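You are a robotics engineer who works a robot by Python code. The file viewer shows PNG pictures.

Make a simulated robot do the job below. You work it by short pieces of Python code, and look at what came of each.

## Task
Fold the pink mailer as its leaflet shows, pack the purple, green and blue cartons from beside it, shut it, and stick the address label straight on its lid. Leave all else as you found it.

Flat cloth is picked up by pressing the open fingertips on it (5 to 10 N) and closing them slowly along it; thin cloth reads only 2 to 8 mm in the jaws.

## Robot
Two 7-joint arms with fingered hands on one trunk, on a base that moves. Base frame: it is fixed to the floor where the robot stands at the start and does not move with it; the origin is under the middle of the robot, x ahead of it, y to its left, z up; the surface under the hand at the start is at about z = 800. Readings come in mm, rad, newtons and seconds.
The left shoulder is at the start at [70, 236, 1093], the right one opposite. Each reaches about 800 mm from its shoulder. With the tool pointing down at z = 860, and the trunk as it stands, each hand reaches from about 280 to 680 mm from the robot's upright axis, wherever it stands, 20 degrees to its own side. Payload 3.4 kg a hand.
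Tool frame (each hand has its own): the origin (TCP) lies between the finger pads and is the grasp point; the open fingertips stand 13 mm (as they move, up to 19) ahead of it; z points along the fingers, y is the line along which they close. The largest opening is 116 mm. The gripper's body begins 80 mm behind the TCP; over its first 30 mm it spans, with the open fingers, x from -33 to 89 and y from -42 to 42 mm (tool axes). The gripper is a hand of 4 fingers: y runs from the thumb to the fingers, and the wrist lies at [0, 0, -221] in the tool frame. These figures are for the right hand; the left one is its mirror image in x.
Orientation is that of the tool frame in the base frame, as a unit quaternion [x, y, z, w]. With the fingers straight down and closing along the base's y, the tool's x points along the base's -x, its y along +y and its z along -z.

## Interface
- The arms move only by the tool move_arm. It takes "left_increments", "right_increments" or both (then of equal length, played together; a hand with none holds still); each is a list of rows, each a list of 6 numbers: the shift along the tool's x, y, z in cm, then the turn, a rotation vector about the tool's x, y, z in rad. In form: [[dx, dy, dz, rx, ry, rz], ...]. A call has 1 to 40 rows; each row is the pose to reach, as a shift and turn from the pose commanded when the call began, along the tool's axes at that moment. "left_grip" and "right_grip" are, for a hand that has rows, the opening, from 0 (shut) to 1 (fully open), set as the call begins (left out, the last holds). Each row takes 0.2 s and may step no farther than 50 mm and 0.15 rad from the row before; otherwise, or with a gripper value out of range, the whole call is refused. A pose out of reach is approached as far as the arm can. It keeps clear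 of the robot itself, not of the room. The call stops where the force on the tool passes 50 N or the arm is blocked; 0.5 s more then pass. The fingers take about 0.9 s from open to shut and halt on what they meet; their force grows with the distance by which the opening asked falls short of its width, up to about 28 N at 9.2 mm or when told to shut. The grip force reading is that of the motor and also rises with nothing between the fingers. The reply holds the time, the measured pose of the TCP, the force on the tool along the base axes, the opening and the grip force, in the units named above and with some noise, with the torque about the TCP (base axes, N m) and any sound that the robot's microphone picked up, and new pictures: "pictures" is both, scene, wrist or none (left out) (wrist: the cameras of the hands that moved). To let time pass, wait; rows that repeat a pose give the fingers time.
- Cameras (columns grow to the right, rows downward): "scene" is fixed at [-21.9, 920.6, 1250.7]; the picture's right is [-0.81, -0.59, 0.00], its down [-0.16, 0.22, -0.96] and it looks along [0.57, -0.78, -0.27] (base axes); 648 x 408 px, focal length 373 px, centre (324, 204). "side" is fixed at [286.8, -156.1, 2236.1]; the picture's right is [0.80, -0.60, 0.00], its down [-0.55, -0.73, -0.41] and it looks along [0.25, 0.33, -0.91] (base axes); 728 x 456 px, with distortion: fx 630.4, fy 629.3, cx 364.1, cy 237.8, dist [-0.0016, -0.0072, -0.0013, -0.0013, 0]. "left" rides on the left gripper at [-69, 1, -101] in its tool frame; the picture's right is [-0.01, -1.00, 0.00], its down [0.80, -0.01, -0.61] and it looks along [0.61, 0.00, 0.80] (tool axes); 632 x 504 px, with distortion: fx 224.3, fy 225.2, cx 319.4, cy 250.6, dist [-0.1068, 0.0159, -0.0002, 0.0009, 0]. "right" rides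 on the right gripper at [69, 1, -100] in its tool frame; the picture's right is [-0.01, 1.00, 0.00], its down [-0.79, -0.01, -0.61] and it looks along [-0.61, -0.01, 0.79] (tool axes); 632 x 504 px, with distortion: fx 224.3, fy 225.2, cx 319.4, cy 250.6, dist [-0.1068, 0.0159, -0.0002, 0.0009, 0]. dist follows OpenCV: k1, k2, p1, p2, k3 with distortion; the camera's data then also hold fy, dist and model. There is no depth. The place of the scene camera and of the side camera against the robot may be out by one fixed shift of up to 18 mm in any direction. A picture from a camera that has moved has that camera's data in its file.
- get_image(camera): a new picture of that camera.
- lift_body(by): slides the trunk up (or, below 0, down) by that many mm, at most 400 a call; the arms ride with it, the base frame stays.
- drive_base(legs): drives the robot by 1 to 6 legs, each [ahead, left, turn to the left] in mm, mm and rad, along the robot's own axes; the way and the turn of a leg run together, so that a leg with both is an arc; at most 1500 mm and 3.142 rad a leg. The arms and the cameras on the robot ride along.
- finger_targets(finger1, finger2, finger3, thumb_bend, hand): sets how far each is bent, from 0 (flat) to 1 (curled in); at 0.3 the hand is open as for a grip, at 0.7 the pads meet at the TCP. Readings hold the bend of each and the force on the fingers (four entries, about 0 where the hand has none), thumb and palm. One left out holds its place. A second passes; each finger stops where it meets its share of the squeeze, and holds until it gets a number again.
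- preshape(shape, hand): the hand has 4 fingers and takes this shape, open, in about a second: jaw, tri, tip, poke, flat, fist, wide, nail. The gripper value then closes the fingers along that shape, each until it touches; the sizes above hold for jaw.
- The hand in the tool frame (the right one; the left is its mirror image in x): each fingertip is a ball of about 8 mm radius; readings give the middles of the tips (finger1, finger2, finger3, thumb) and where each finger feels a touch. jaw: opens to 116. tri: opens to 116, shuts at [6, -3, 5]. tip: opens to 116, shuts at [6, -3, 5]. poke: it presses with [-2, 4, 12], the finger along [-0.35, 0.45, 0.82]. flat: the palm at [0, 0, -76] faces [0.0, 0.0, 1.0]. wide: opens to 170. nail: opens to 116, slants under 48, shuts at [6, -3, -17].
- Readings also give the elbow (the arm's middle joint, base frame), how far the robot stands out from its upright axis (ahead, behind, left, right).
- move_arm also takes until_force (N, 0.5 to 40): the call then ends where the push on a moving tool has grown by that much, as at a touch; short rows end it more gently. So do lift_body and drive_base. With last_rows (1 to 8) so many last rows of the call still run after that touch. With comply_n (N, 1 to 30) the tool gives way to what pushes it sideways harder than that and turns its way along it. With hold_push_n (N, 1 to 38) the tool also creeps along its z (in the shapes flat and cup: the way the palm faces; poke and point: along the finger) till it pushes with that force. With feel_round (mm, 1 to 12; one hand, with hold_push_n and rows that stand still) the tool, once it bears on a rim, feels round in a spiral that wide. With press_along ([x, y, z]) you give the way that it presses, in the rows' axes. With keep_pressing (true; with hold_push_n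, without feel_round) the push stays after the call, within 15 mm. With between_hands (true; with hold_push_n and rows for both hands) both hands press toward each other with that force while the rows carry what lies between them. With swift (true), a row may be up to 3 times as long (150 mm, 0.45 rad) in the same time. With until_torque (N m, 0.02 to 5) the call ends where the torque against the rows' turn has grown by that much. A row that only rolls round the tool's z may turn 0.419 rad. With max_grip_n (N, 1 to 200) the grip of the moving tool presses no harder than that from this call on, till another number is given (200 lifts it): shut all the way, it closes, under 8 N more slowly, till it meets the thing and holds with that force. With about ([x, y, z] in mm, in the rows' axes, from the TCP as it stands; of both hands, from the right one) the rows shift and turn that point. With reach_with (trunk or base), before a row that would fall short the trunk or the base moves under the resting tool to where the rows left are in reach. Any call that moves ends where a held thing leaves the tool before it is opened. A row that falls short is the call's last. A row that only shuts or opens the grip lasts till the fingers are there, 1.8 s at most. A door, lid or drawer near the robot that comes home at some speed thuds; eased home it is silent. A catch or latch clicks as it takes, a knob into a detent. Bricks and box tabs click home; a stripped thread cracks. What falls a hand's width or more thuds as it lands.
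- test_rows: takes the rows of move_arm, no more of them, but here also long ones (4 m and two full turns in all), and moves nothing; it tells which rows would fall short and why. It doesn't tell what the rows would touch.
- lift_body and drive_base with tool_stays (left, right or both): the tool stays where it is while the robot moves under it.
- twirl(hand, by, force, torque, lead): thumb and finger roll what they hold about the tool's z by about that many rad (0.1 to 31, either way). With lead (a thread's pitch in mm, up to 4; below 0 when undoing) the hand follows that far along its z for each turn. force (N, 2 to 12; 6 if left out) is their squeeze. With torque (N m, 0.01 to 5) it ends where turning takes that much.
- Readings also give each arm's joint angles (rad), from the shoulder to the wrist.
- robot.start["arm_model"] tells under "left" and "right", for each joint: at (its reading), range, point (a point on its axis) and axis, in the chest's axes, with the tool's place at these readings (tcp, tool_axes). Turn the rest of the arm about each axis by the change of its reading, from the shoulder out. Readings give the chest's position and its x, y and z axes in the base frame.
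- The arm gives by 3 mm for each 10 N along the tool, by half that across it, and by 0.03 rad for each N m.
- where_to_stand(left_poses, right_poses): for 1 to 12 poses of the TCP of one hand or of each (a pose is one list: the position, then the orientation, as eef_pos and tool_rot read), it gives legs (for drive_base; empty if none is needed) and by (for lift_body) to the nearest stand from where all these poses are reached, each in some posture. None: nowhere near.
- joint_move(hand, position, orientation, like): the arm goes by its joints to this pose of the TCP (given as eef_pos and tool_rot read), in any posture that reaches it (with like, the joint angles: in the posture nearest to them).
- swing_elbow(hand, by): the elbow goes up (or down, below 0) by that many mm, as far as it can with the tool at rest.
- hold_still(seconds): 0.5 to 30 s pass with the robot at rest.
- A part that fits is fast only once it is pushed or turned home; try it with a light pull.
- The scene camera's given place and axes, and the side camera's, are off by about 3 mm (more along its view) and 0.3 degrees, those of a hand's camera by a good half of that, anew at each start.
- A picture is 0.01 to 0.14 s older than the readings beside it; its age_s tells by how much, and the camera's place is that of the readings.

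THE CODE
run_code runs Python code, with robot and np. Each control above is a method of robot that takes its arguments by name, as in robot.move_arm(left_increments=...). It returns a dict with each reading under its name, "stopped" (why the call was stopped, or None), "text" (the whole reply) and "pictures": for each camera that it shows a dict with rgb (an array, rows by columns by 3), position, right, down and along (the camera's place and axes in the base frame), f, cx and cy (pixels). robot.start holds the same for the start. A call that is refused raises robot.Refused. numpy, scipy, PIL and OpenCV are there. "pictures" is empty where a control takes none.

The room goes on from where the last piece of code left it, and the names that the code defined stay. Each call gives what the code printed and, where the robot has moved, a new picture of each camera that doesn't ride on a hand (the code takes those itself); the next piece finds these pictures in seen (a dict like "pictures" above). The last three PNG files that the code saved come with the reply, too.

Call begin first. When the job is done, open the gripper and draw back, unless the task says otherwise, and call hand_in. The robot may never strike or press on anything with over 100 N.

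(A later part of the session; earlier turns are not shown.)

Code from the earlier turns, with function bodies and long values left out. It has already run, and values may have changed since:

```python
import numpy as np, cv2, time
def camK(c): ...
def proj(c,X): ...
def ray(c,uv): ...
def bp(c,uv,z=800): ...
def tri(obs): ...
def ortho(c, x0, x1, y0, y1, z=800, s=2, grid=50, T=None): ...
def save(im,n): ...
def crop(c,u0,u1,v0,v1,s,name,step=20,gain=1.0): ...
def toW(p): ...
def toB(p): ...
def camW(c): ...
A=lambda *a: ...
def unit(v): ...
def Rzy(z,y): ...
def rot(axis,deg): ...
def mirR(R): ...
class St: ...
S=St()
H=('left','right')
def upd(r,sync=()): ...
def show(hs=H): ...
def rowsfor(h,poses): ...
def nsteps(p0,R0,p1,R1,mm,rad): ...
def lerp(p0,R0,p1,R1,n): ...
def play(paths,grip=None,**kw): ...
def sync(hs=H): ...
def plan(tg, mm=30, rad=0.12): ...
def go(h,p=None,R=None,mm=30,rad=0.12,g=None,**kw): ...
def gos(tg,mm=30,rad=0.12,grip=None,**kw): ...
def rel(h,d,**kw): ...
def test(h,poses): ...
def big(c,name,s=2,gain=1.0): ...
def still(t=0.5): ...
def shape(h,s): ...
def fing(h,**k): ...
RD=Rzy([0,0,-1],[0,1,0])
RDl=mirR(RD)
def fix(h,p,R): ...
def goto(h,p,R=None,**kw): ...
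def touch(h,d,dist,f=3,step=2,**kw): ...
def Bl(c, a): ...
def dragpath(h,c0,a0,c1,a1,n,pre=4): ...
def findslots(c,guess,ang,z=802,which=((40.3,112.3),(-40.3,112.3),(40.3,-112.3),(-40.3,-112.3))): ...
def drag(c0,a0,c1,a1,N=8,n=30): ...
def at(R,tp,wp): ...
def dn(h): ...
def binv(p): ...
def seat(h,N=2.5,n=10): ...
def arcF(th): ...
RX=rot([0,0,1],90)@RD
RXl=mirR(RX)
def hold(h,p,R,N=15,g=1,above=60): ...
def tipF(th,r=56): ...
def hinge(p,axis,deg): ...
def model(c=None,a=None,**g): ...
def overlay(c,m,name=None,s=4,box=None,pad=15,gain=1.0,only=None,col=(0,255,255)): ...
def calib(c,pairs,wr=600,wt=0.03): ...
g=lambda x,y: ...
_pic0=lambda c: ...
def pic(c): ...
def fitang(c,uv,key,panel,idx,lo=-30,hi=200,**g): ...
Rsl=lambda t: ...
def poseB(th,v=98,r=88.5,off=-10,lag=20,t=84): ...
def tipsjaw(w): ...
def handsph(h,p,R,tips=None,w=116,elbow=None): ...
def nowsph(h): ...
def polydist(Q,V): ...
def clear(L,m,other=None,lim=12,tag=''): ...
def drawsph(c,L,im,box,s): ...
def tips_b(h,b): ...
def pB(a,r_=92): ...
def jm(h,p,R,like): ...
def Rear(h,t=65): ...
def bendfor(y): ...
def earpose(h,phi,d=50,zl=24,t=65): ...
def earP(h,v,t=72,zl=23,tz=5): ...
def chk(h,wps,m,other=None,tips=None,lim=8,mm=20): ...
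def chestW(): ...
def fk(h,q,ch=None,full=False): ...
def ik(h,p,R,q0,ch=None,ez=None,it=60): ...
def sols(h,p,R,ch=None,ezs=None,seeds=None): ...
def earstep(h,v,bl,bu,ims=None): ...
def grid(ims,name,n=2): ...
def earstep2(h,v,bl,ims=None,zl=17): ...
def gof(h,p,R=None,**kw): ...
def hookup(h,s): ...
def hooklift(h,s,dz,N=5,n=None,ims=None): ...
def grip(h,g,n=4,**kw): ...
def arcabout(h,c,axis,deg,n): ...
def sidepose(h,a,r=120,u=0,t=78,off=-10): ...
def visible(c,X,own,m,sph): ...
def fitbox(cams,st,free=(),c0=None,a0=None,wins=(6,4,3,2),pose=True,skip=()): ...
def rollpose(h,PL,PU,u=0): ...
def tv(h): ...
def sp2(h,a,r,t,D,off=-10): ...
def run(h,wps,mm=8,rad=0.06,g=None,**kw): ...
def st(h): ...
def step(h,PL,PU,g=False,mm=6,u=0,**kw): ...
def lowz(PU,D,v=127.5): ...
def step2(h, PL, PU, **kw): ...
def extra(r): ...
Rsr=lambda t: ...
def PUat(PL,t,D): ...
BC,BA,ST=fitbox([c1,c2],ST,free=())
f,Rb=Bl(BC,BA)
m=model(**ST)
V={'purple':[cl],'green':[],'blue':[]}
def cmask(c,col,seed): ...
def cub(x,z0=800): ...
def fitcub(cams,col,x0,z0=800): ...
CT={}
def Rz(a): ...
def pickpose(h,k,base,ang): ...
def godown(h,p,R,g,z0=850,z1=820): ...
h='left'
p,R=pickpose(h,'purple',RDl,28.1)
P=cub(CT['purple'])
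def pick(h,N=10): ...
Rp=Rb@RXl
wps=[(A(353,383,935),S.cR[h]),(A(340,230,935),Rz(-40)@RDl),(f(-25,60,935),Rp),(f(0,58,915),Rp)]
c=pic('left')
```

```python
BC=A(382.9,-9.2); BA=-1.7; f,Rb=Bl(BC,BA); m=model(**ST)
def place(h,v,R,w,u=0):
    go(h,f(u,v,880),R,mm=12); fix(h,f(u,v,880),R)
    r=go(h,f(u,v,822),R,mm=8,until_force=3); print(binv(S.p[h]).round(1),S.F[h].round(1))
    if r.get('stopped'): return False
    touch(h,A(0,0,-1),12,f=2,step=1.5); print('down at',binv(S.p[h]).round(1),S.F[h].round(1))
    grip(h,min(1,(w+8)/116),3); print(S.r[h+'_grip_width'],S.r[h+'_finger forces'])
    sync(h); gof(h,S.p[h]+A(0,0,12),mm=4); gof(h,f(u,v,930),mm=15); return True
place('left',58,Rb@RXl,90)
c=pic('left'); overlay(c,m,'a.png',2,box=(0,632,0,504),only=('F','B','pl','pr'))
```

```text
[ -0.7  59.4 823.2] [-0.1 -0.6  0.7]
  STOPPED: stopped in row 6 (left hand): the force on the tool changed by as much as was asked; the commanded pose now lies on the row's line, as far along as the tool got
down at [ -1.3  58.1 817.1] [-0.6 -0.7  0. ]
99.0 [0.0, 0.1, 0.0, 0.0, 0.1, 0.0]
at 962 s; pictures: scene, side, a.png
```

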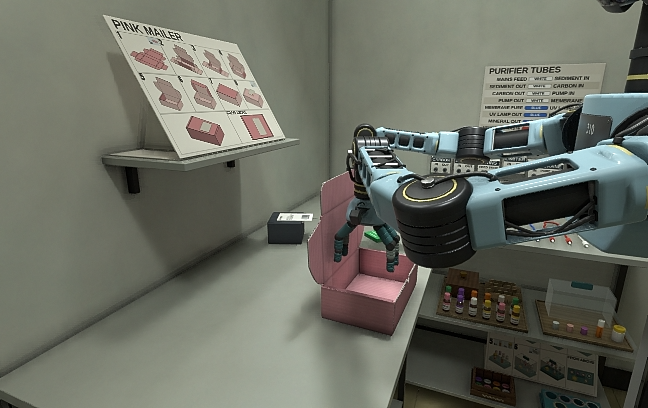

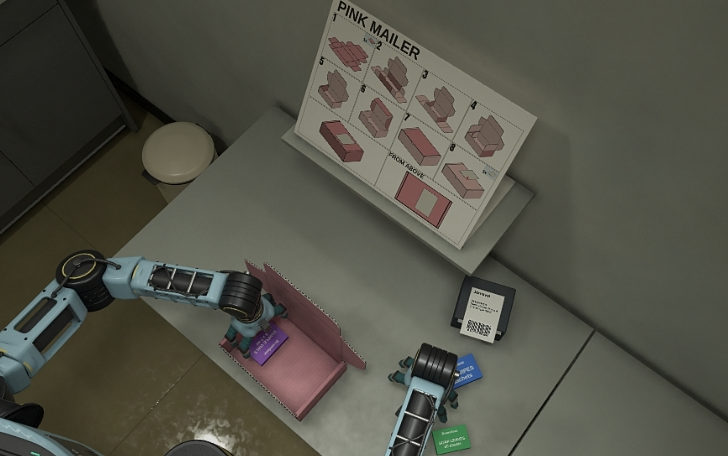

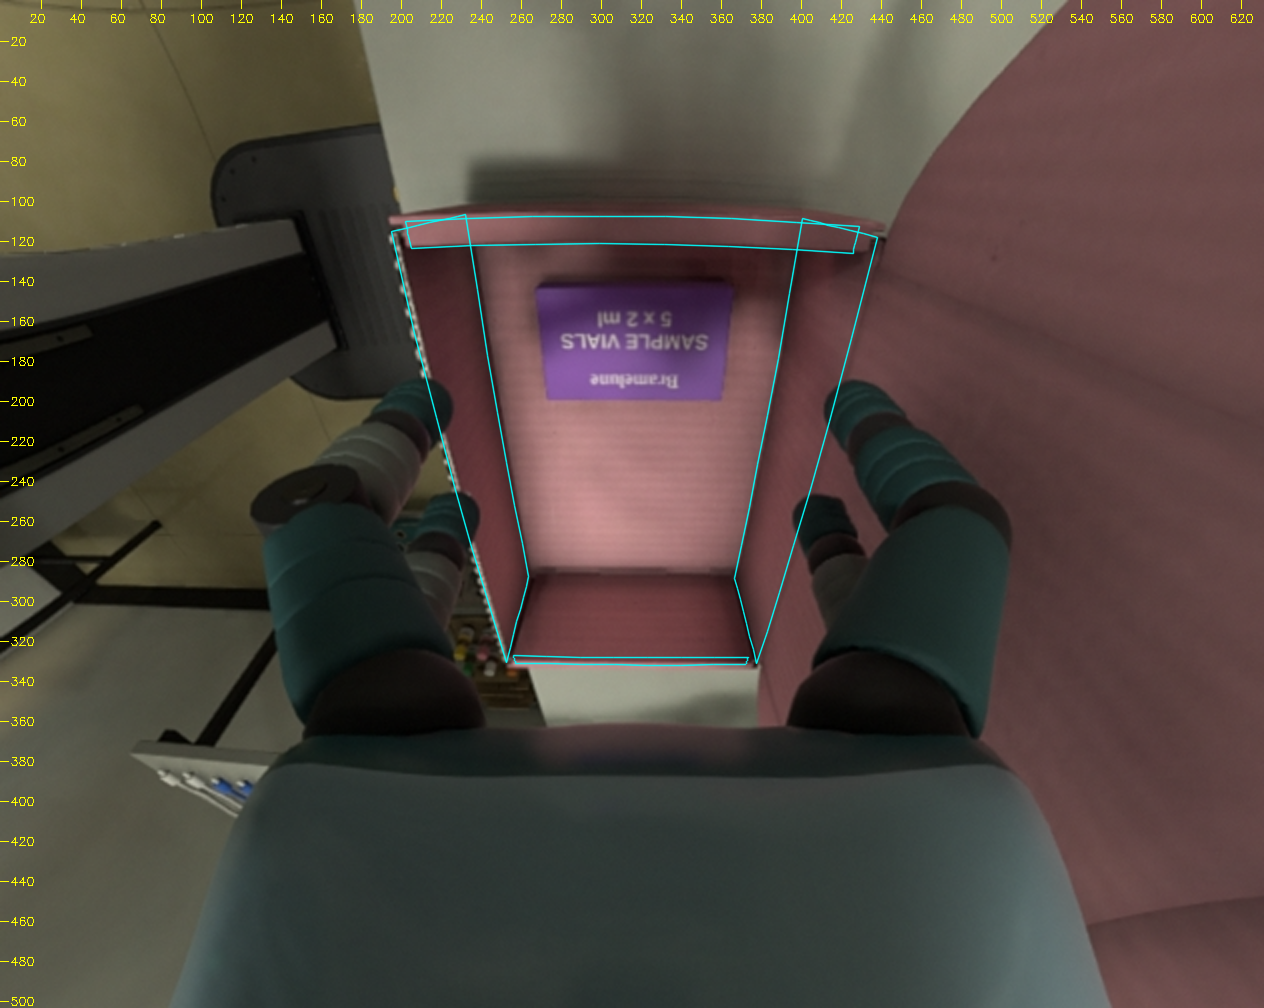

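```python
gos({'left':[(f(-30,70,960),None),(A(300,290,970),Rz(-45)@RDl)],'right':[(A(450,-330,950),RD),(A(420,-380,950),Rz(25)@RD)]},grip={'left':1})
r=robot.drive_base(legs=[[90,0,0]]); upd(r,sync=H); print(toW(r['chest position']),r['robot x, y, heading']); show()
h='right'; x=CT['green']; R=Rz(x[2])@RX; print(R.round(2))
goto(h,A(x[0],x[1],880),R,g=1); c=pic(h)
CT['green']=fitcub([c]+V['green'],'green',x); x=CT['green']; R=Rz(x[2])@RX
godown(h,A(x[0],x[1],0),R,0.88,z0=850,z1=824); show(h)
c=pic(h); P=cub(x); overlay(c,{'a':P[:4],'b':P[4:]},'a.png',3,pad=60)
```

```text
[  -5.92   -0.23 1190.1 ] [-37.7, 138.0, 0.236]
left p [395.4 290.1 968.4] err [0. 0. 0.] z [-0.01 -0.   -1.  ] y [-0.71 -0.7   0.  ] F [-0.9  0.5  0.7] w 116.0 ff [0.0, 0.0, 0.0, 0.0, 0.0, 0.0]
    q [ 1.07  1.25 -1.01  2.11  1.48 -1.71 -1.55] elb [ 167.  489. 1151.] bend [0.3, 0.3, 0.29, 0.28] t 966.2
right p [ 515.3 -381.2  950.5] err [0. 0. 0.] z [-0.    0.01 -1.  ] y [-0.43  0.9   0.01] F [-0.2  0.3  0. ] w 115.0 ff [0.0, 0.0, 0.0, 0.1, 0.1, 0.0]
    q [ 1.12  1.01 -0.98  1.44  1.31 -1.73 -1.68] elb [ 216. -454. 1130.] bend [0.3, 0.3, 0.3, 0.3] t 966.2
[[-0.63 -0.77  0.  ]
 [-0.77  0.63  0.  ]
 [ 0.    0.   -1.  ]]
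green [ 481.2 -407.8  -39.3   74.9   49.3   14.4] 0.59
right p [ 481.  -407.6  823.9] err [-0.2  0.2 -0.1] z [-0. -0. -1.] y [-0.77  0.63  0.  ] F [0.6 0.2 0.1] w 102.0 ff [0.0, 0.0, 0.0, 0.1, 0.1, 0.1]
    q [ 0.86  1.08 -1.04  1.42  1.27 -1.41 -2.17] elb [ 185. -469. 1102.] bend [0.35, 0.35, 0.35, 0.35] t 971.4
at 971 s; pictures: scene, side, a.png
```

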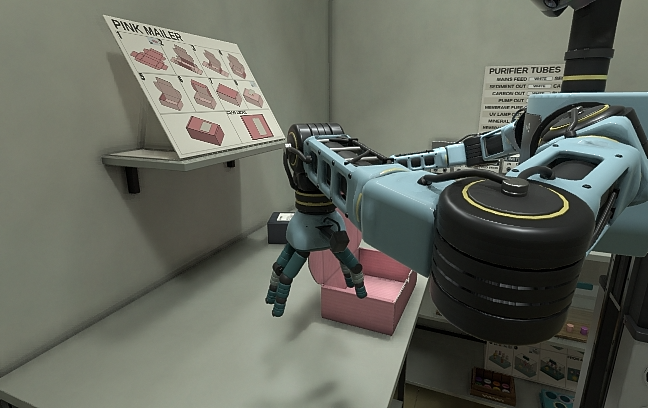

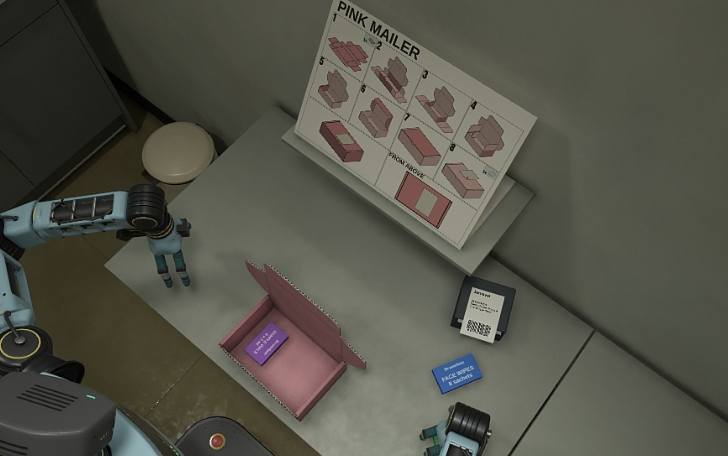

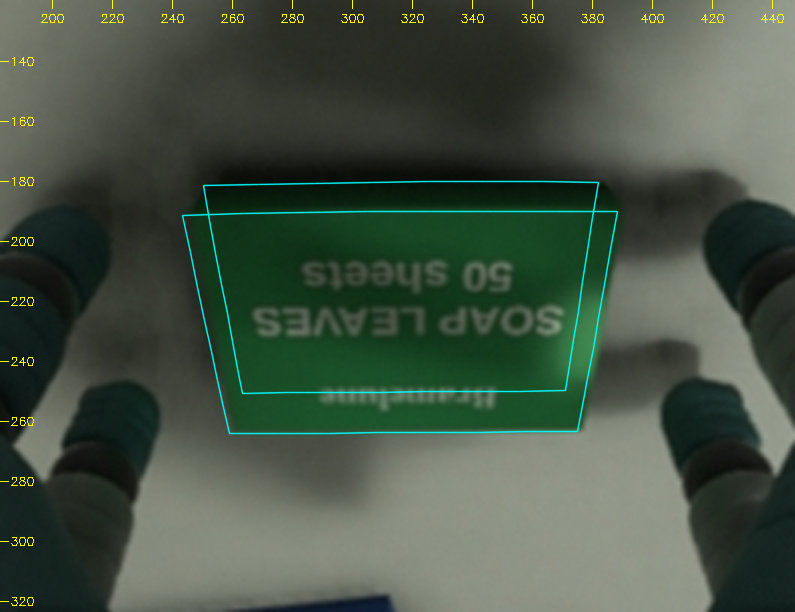

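```python
zg=pick('right')
Rp=Rb@RX
wps=[(A(470,-400,935),S.cR[h]),(A(360,-250,935),Rp),(f(-22,-30,935),Rp),(f(0,-1,915),Rp)]
test(h,wps+[(f(0,-1,818),Rp)])
d=chk(h,wps,m,nowsph('left'),lim=12)
if d>4 and 60<S.r['right_grip_width']<80:
    gos({h:wps},mm=25); fix(h,f(0,-1,915),Rp); show(h)
    c=pic(h); bc,ba,_=fitbox([c],ST); overlay(c,m,'a.png',2,box=(0,632,0,504),only=('F','B','pl','pr'))
```

```text
STOPPED: stopped in row 10 (right hand): the force on the tool changed by as much as was asked; the commanded pose now lies on the row's line, as far along as the tool got
table at 812.9 [-0.   0.3 -0.1]
w 68.0 [8.7, 8.8, 8.3, 0.0, 9.3, 0.0] [[19.2, 37.5, 4.7], [-18.6, 39.0, 4.9], [-19.0, -36.9, 6.5], [18.8, -36.0, 3.3]] [ 480.  -409.   813.3]
w 68.0 [8.4, 8.8, 7.9, 0.0, 9.3, 0.0] F [ 0.17 -0.14 -0.8 ]
every row is in reach
right fingertips at the last pose, as now bent (base frame): [[304.0, 193.0, 810.0], [298.0, 230.0, 810.0], [381.0, 247.0, 811.0], [388.0, 210.0, 812.0]]
chk n=29: 
right p [382.8 -13.4 913.6] err [-0.  -3.2 -1.4] z [ 0.  0. -1.] y [-1.    0.03 -0.  ] F [0.6 0.6 0.4] w 67.6 ff [8.3, 8.8, 7.9, 0.0, 9.3, 0.1]
    q [ 1.21  0.37 -1.38  1.86  1.26 -1.7  -1.68] elb [ 306. -308. 1105.] bend [0.46, 0.46, 0.47, 0.48] t 984.5
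fit [383.79  -9.88  -1.89] {} n [273] med 1.04
at 985 s; pictures: scene, side, a.png
```

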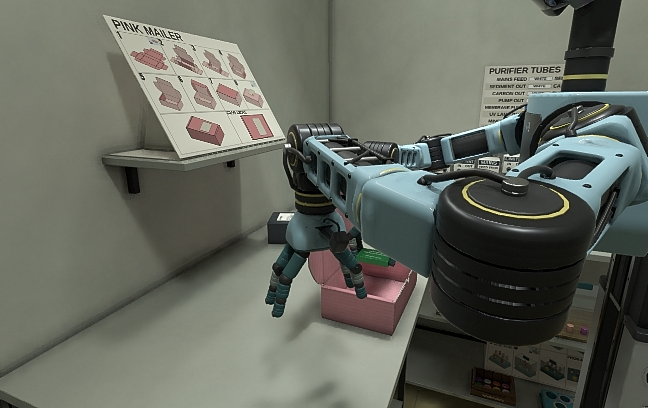

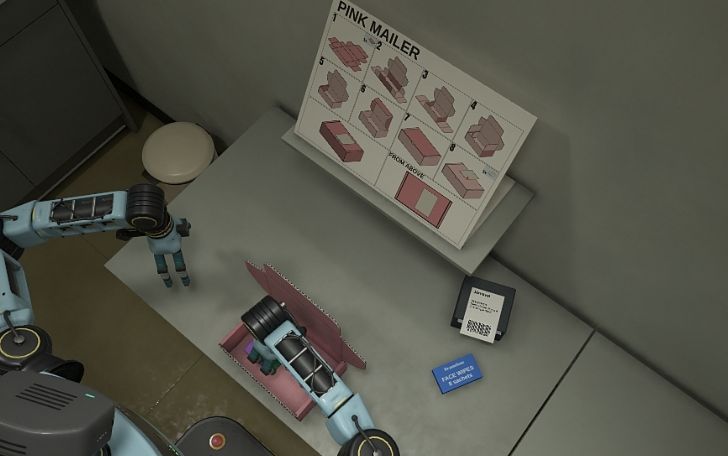

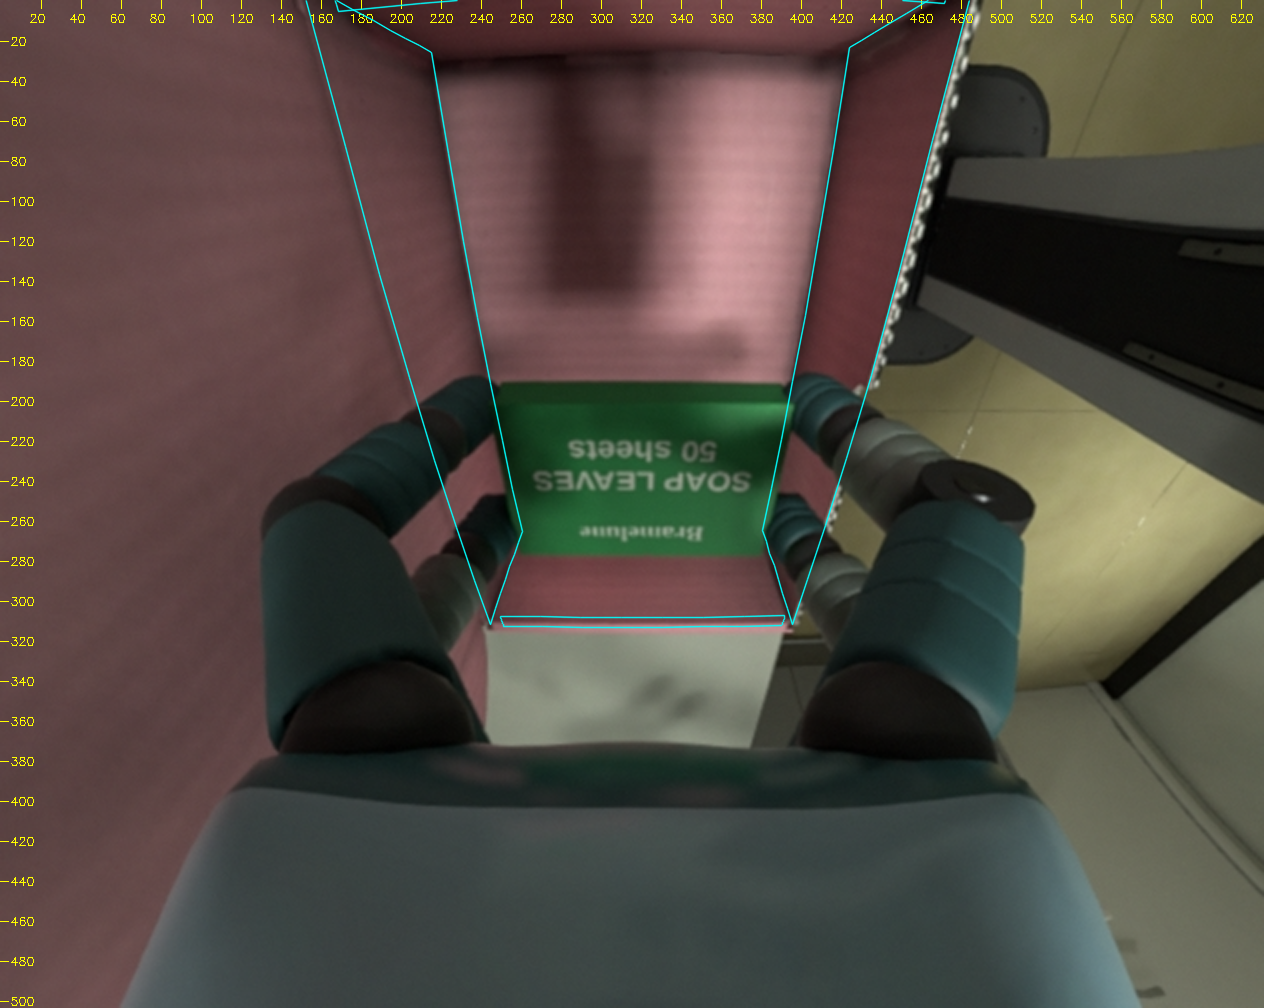

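```python
place(h,-2,Rb@RX,75)
c=pic(h); overlay(c,m,'a.png',2,box=(0,632,0,504),only=('F','B','pl','pr'))
x=CT['blue']; R=Rz(x[2])@RX
wps=[(f(-22,-30,940),Rp),(A(365,-270,940),Rp),(A(520,-340,930),R),(A(x[0],x[1],885),R)]
test(h,wps+[(A(x[0],x[1],814),R)])
d=chk(h,wps,m,nowsph('left'),lim=15,tips=tipsjaw(116))
```

```text
[ -1.   -6.  822.6] [-0.3 -0.1  0. ]
  STOPPED: stopped in row 6 (right hand): the force on the tool changed by as much as was asked; the commanded pose now lies on the row's line, as far along as the tool got
down at [ -1.4  -4.2 817.3] [-0.1  0.8 -0.9]
83.7 [0.0, 0.0, 0.1, 0.0, 0.1, 0.0]
every row is in reach
right fingertips at the last pose, as now bent (base frame): [[580.0, -47.0, 810.0], [590.0, -11.0, 810.0], [687.0, -38.0, 810.0], [676.0, -75.0, 811.0]]
chk n=28:
at 995 s; pictures: scene, side, a.png
```

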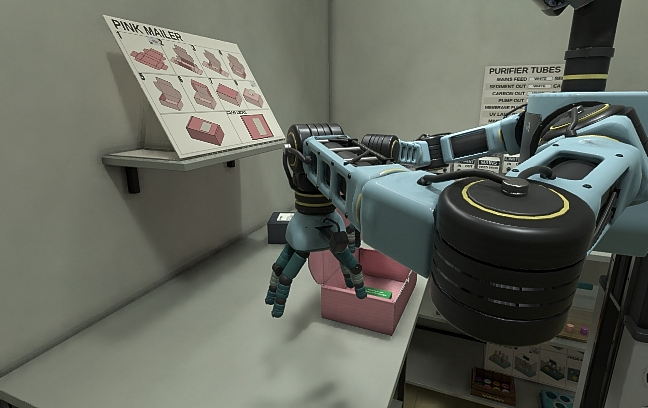

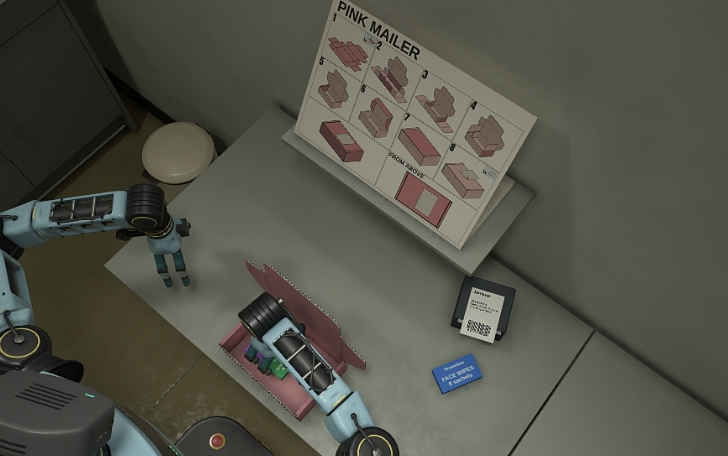

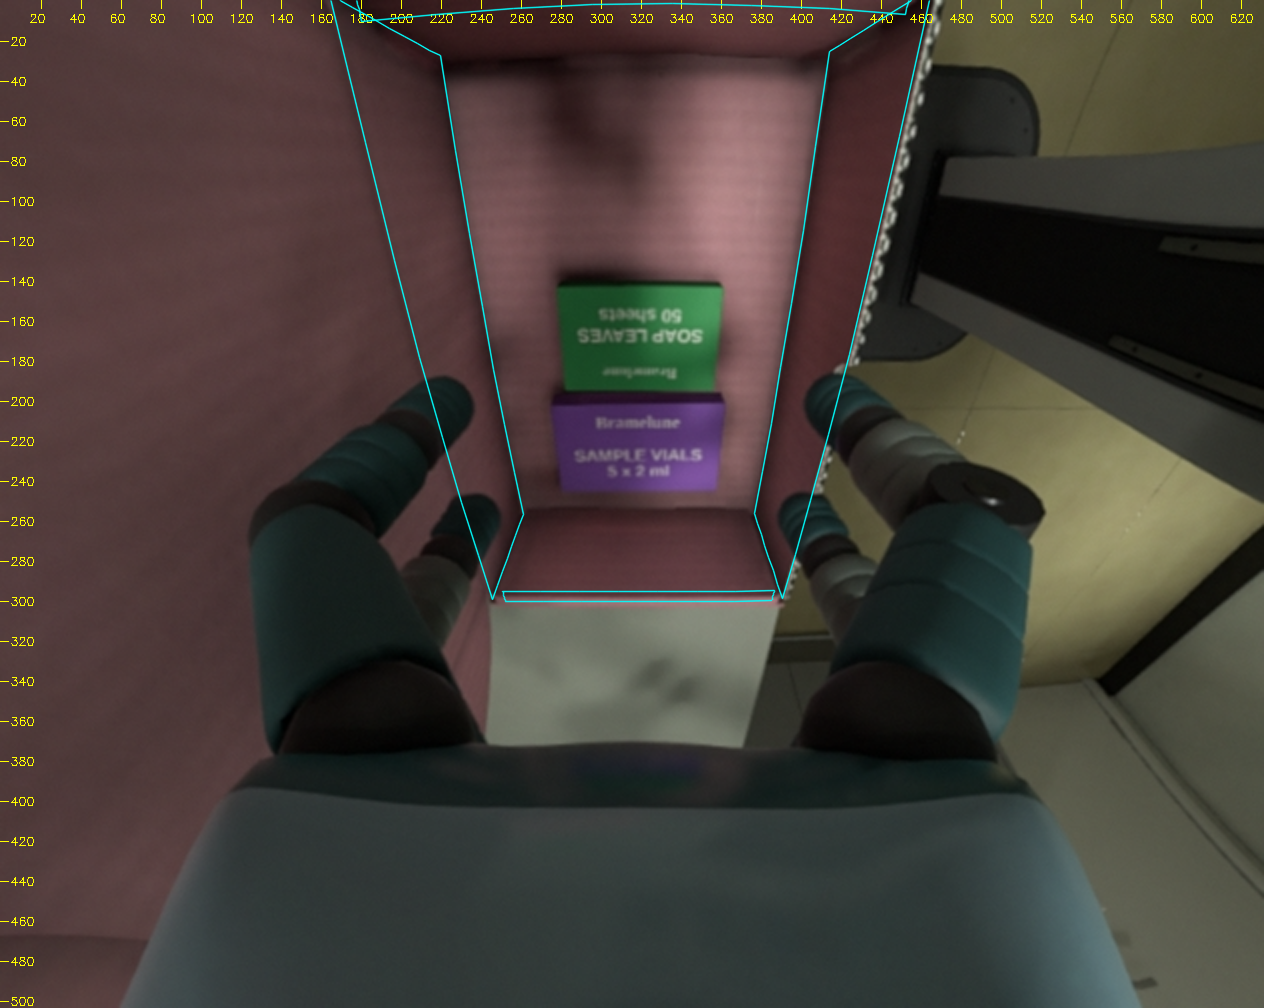

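```python
gos({h:wps[:3]+[(A(x[0]-10,x[1],925),R)]},grip={h:1}); show(h)
cA=pic(h); big(cA,'a.png')
CT['blue']=fitcub([cA]+V['blue'],'blue',x); x=CT['blue']
c2=pic('side'); crop(c2,420,540,260,400,7,'b.png'); c1=pic('scene'); crop(c1,255,335,195,255,10,'c.png')
```

```text
right p [ 595.9 -332.   925.3] err [-1.   0.7  0.3] z [-0. -0. -1.] y [-0.87  0.49  0.  ] F [-1.5 -0.4  0.6] w 115.7 ff [0.0, 0.1, 0.1, 0.0, 0.0, 0.0]
    q [ 1.31  0.63 -1.18  0.92  1.26 -1.61 -2.4 ] elb [ 292. -375. 1144.] bend [0.3, 0.3, 0.3, 0.3] t 999.9
blue [ 607.2 -332.7  -28.7   99.8   56.9   15.5] 0.34
at 1000 s; pictures: scene, side, a.png, b.png, c.png
```

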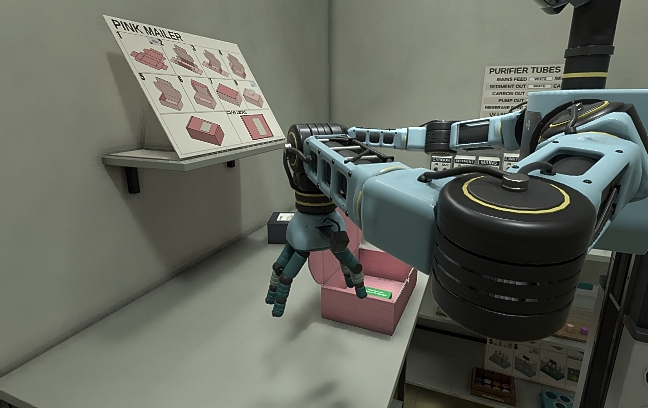

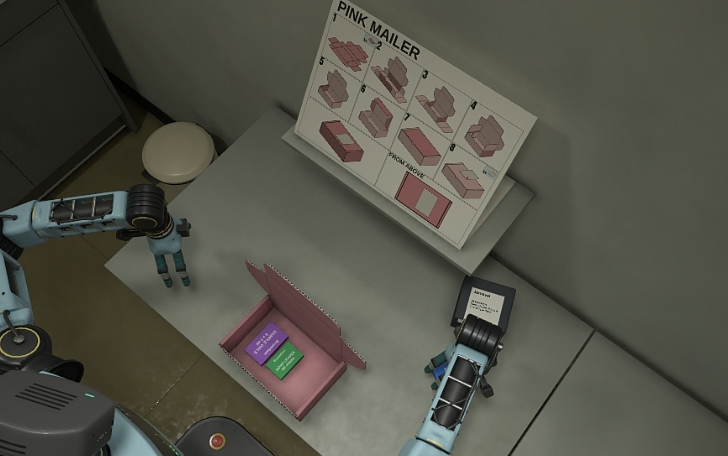

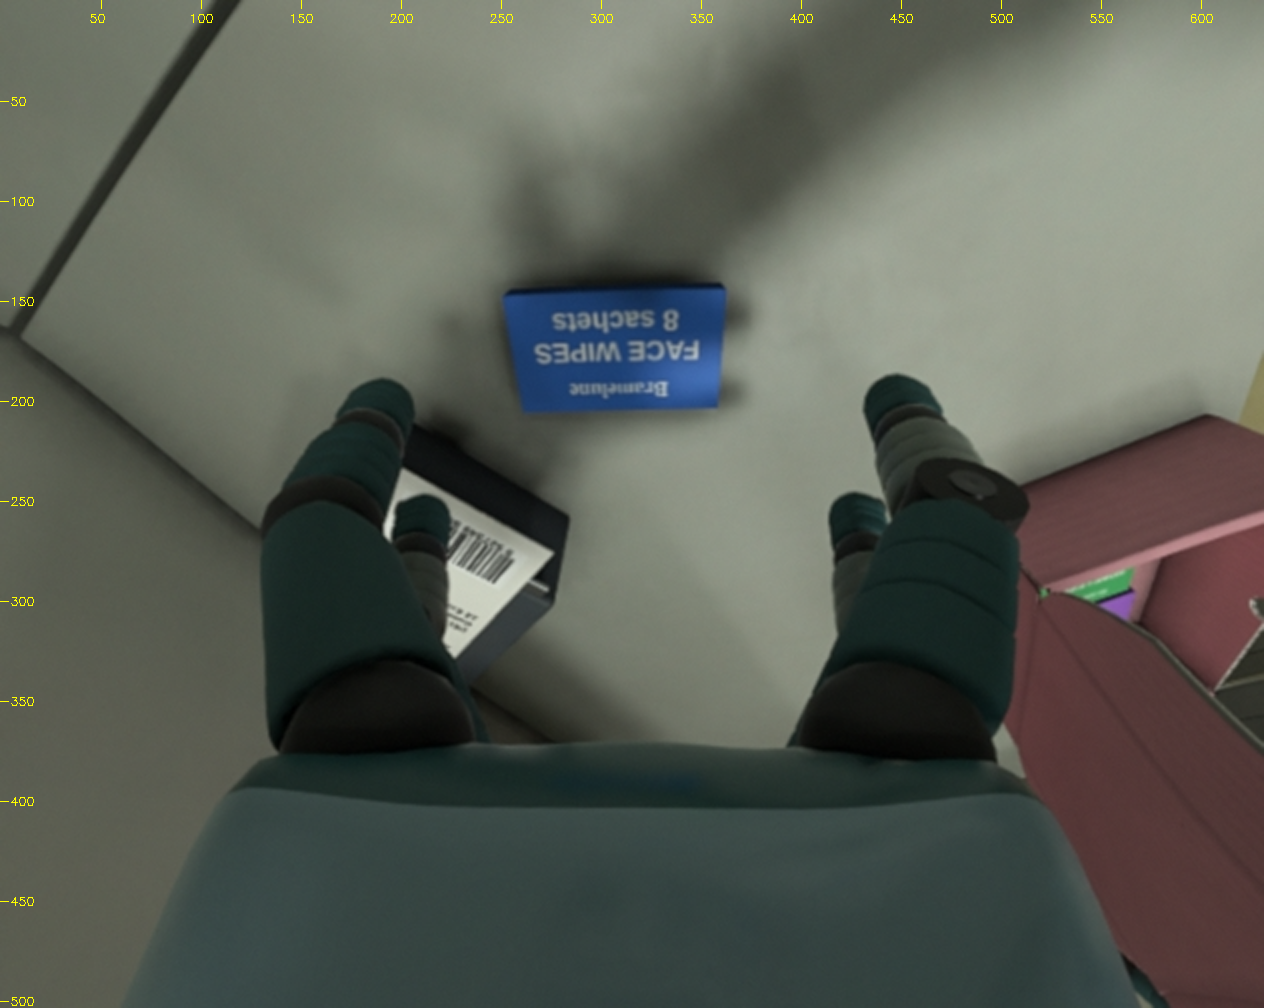

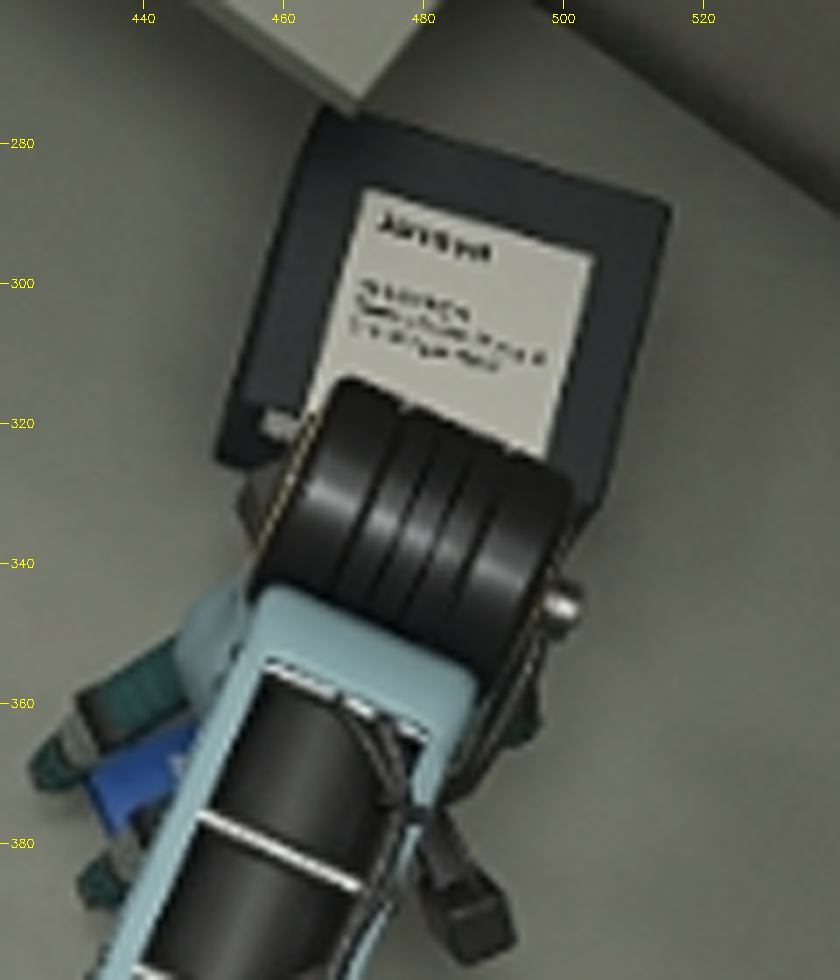

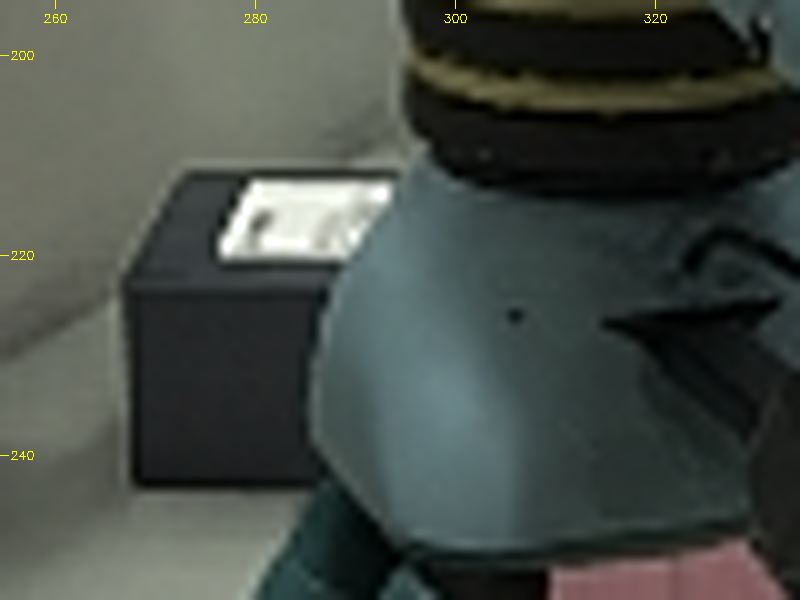

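```python
v0,v1=V['blue'][:2]
crop(v0,320,420,290,380,8,'a.png',step=10); crop(v1,265,385,285,380,8,'b.png',step=10); crop(cA,180,300,200,340,7,'c.png',step=10)
```

```text
at 1000 s; pictures: a.png, b.png, c.png
```

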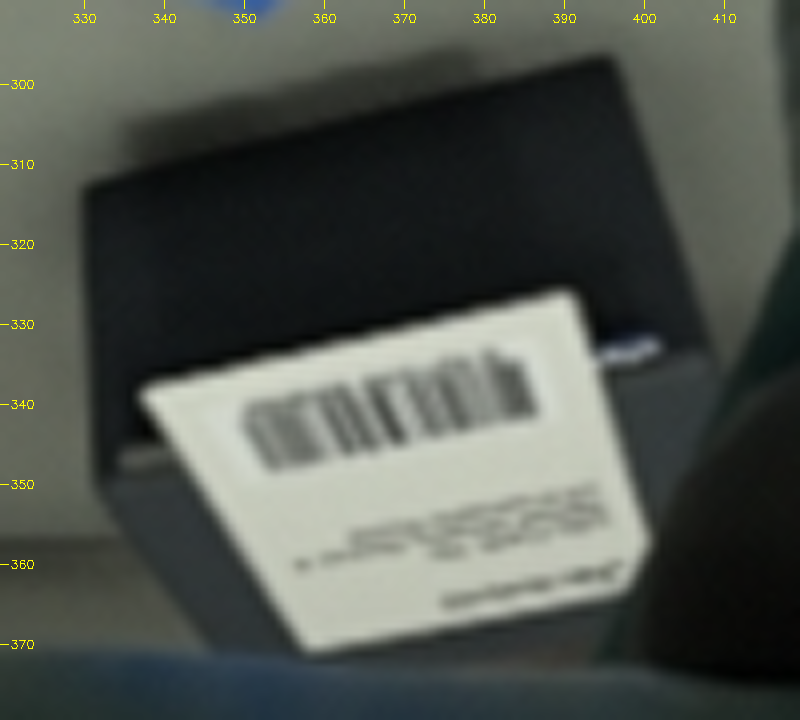

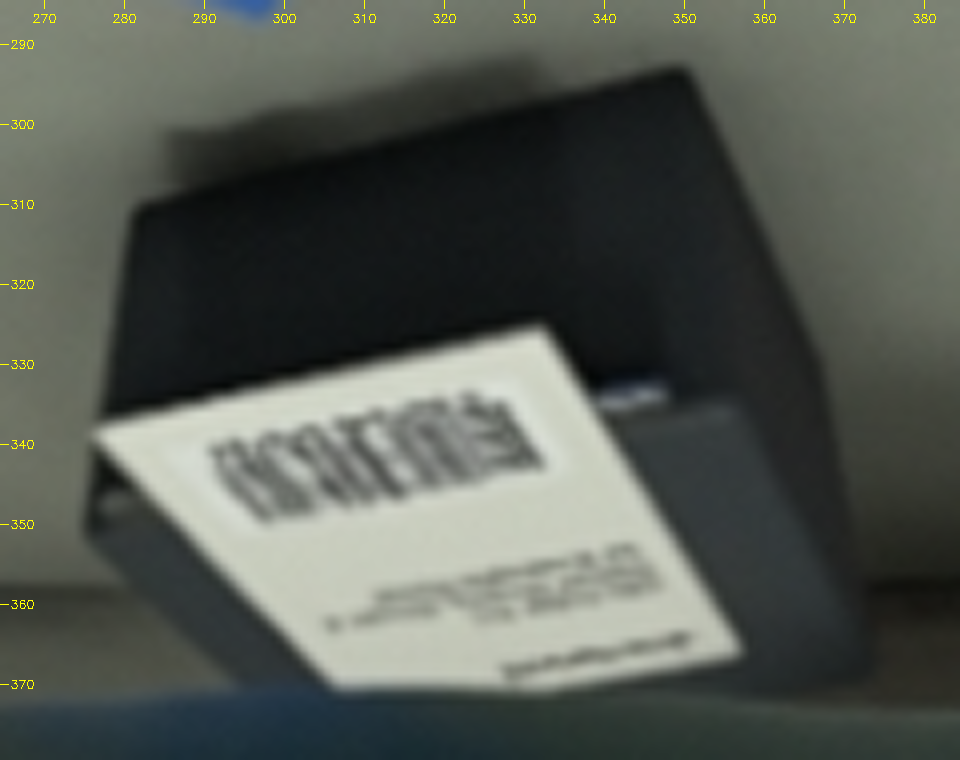

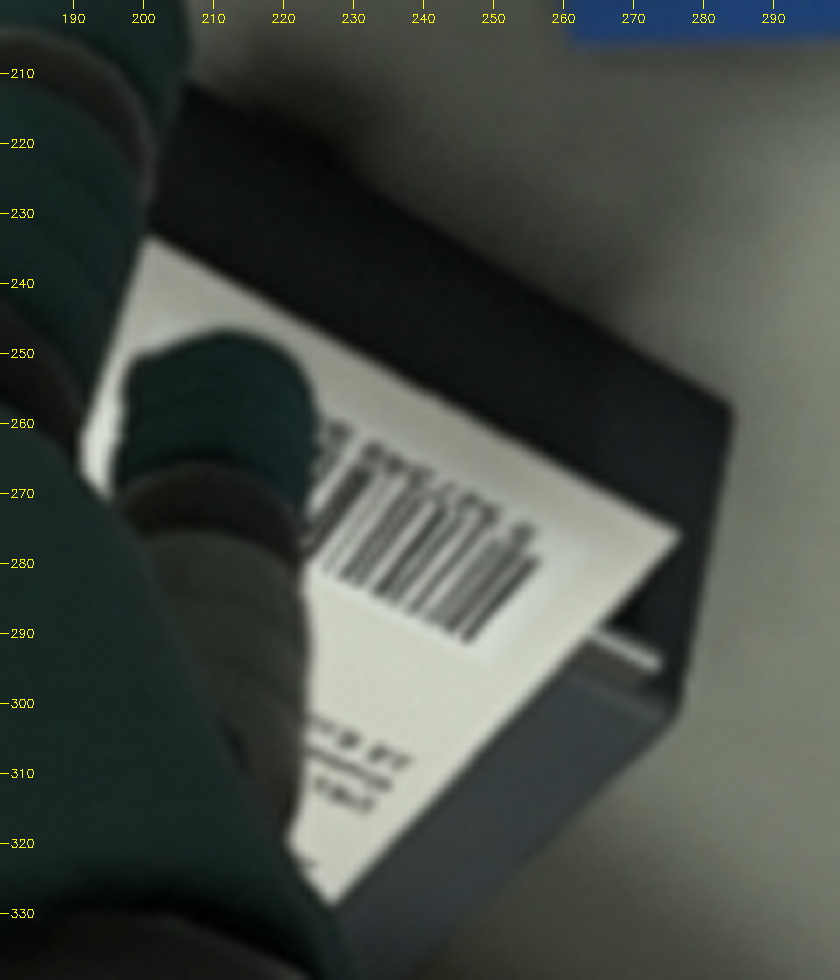

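```python
NL,e1=tri([(v0,(391.3,325.3)),(v1,(332.6,324.8)),(cA,(277.3,276.3))]); NR,e2=tri([(v0,(336.3,338)),(v1,(275.5,338.2))])
print(NL.round(1),e1,NR.round(1),e2)
zl=NL[2]; NR=bp(v1,[(275.5,338.2)],zl)[0]; FL=bp(v1,[(358,366.3)],zl)[0]; FR=bp(v0,[(357.5,371.3)],zl)[0]
print(NR.round(1),FL.round(1),FR.round(1),np.linalg.norm(NL-NR),np.linalg.norm(NL-FL),np.linalg.norm(NR-FR))
print('printer base',bp(v1,[(281.5,310.3),(350.2,292.6),(367,329)],800).round(1), 'top',tri([(v1,(357,334.5)),(v0,(408,333.3)),(cA,(276.5,301.5))]))
LAB=np.array([NL,NR,FR,FL]); x=CT['blue']; R=Rz(x[2])@RX
chk(h,[(A(x[0]-6,x[1],880),R),(A(x[0],x[1],850),R),(A(x[0],x[1],814),R)],{'lab':LAB},lim=30,tips=tipsjaw(116),mm=5)
```

```text
[ 666.3 -284.9  875.2] [0.9, 0.6, 0.5] [ 695.  -358.1  875.2] [0.7, 0.7]
[ 696.3 -358.3  875.2] [ 777.9 -243.1  875.2] [ 804.8 -315.9  875.2] 79.29689861419547 119.16989031934763 116.44872318072608
printer base [[ 735.7 -364.4  800. ]
 [ 693.5 -254.2  800. ]
 [ 792.2 -215.5  800. ]] top (array([ 691.69, -253.55,  872.41]), [0.7, 0.5, 0.2])
chk n=25: tip0/table:1@24 tip1/table:1@24 tip2/table:1@24 tip3/table:1@24 mid0/table:7@24 mid1/table:7@24 mid2/table:7@24 mid3/table:7@24 mid2/lab:9@16 prox2/lab:10@21
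at 1000 s; pictures: none, as the robot has not moved
```

```python
goto(h,A(x[0]-8,x[1],880),R,mm=15); goto(h,A(x[0]-3,x[1],845),R,mm=10); goto(h,A(x[0]-0.5,x[1],826),R,mm=8); show(h)
c=pic(h); P=cub(x); overlay(c,{'a':P[:4],'b':P[4:]},'a.png',3,pad=60)
c2=pic('side'); overlay(c2,{'l':LAB},'b.png',7,pad=30)
```

```text
right p [ 606.3 -331.7  825. ] err [-0.4  1.  -1. ] z [ 0.01  0.   -1.  ] y [-0.88  0.48 -0.01] F [0.8 0.2 0.2] w 115.7 ff [0.1, 0.0, 0.1, 0.0, 0.0, 0.0]
    q [ 1.2   0.45 -1.19  0.57  1.22 -1.39 -2.56] elb [ 304. -332. 1111.] bend [0.3, 0.3, 0.3, 0.3] t 1005.7
at 1006 s; pictures: scene, side, a.png, b.png
```

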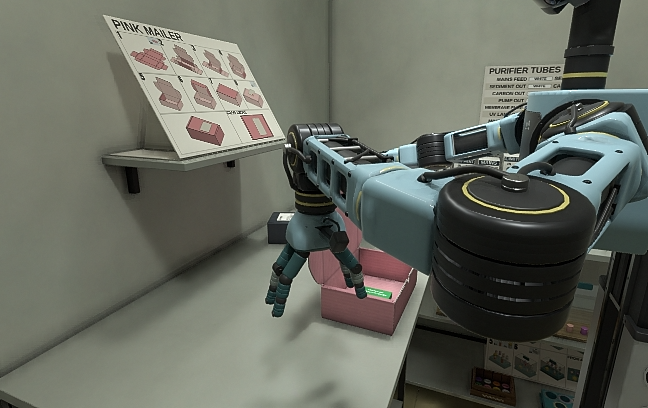

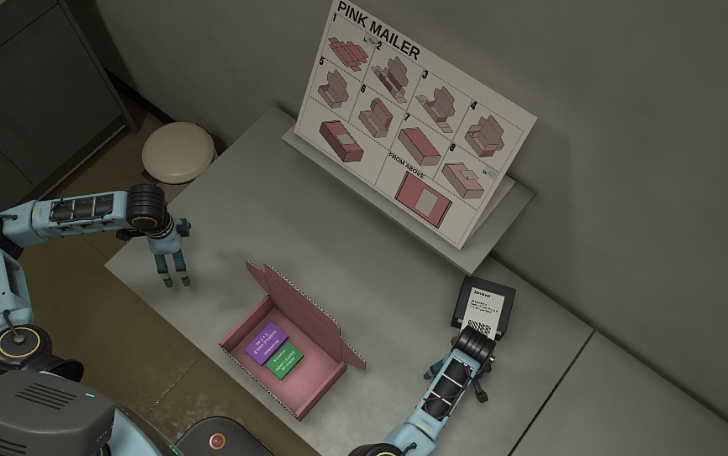

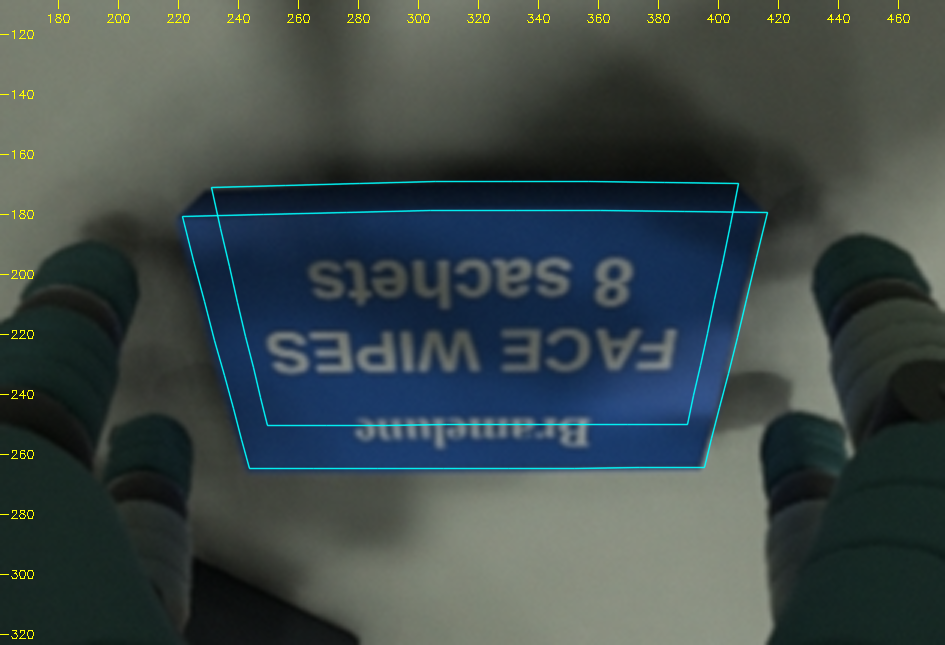

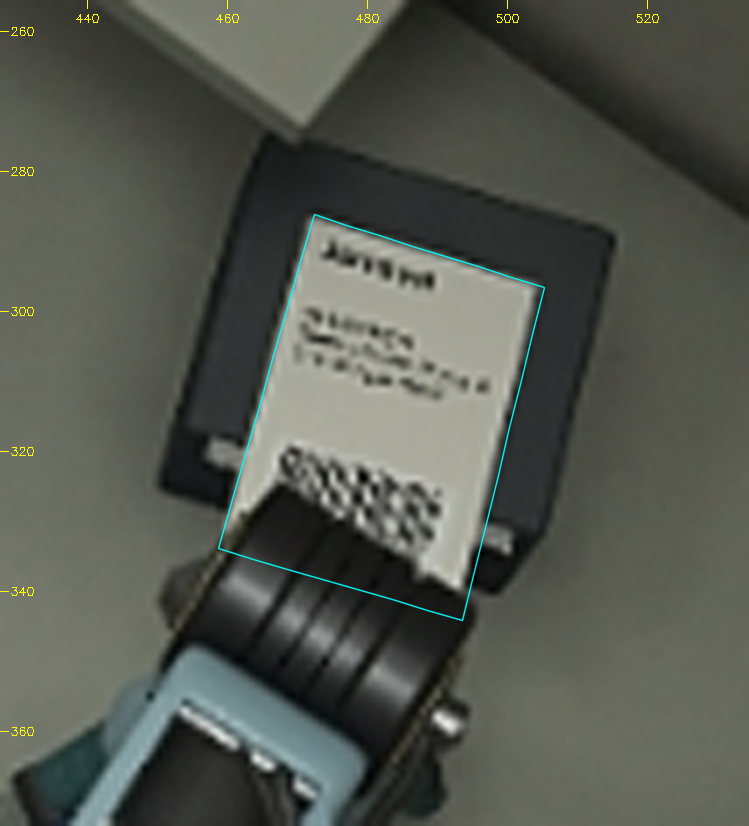

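```python
zb=pick('right')
wps=[(A(560,-335,860),S.cR[h]),(A(500,-330,935),S.cR[h]),(A(360,-260,935),Rp),(f(-22,-80,935),Rp),(f(0,-61,915),Rp)]
d=chk(h,wps,{**m,'lab':LAB},nowsph('left'),lim=12)
if d>4 and 88<S.r['right_grip_width']<102:
    gos({h:wps},mm=25); fix(h,f(0,-61,915),Rp); show(h)
    c=pic(h); bc,ba,_=fitbox([c],ST); overlay(c,m,'a.png',2,box=(0,632,0,504),only=('F','B','pl','pr'))
    chk(h,[(f(0,-61,818),Rp)],m,None,lim=12)
    c2=pic('side'); g_=fitcub([c2],'green',[*f(0,-2,0)[:2],BA,75,49,14.5],802); print(binv(A(g_[0],g_[1],0)))
```

```text
table at 812.2 [ 0.4 -0.5  1.8]
w 94.9 [9.0, 8.8, 8.2, 0.0, 9.7, 0.0] [[19.0, 50.5, 0.2], [-19.0, 50.6, 1.4], [-18.4, -49.2, 2.2], [19.3, -49.6, 2.0]] [ 606.9 -334.5  813.3]
w 95.8 [9.0, 8.7, 7.9, 0.0, 9.8, 0.1] F [-0.63 -0.05 -0.6 ]
chk n=27: 
right p [381.5 -69.7 915.4] err [0.4 0.5 0.4] z [-0.01  0.   -1.  ] y [-1.    0.04  0.01] F [-0.6 -0.7  0. ] w 94.9 ff [9.2, 8.8, 7.8, 0.1, 10.2, 0.0]
    q [ 1.16  0.57 -1.33  1.99  1.27 -1.72 -1.75] elb [ 289. -360. 1104.] bend [0.37, 0.37, 0.38, 0.38] t 1020.2
fit [384.47 -12.28  -2.03] {} n [330] med 0.67
chk n=5: tip0/base:3@4 tip1/base:3@4 tip3/base:3@4 tip2/base:3@4 tip0/table:5@4 tip1/table:5@4 tip3/table:5@4 tip2/table:5@4 mid0/F:7@4 mid1/F:7@4
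green [356.7   2.8 -29.2  19.1 -40.9  -2.3] 0.57
[-26.53  11.24   0.  ]
at 1020 s; pictures: scene, side, a.png
```

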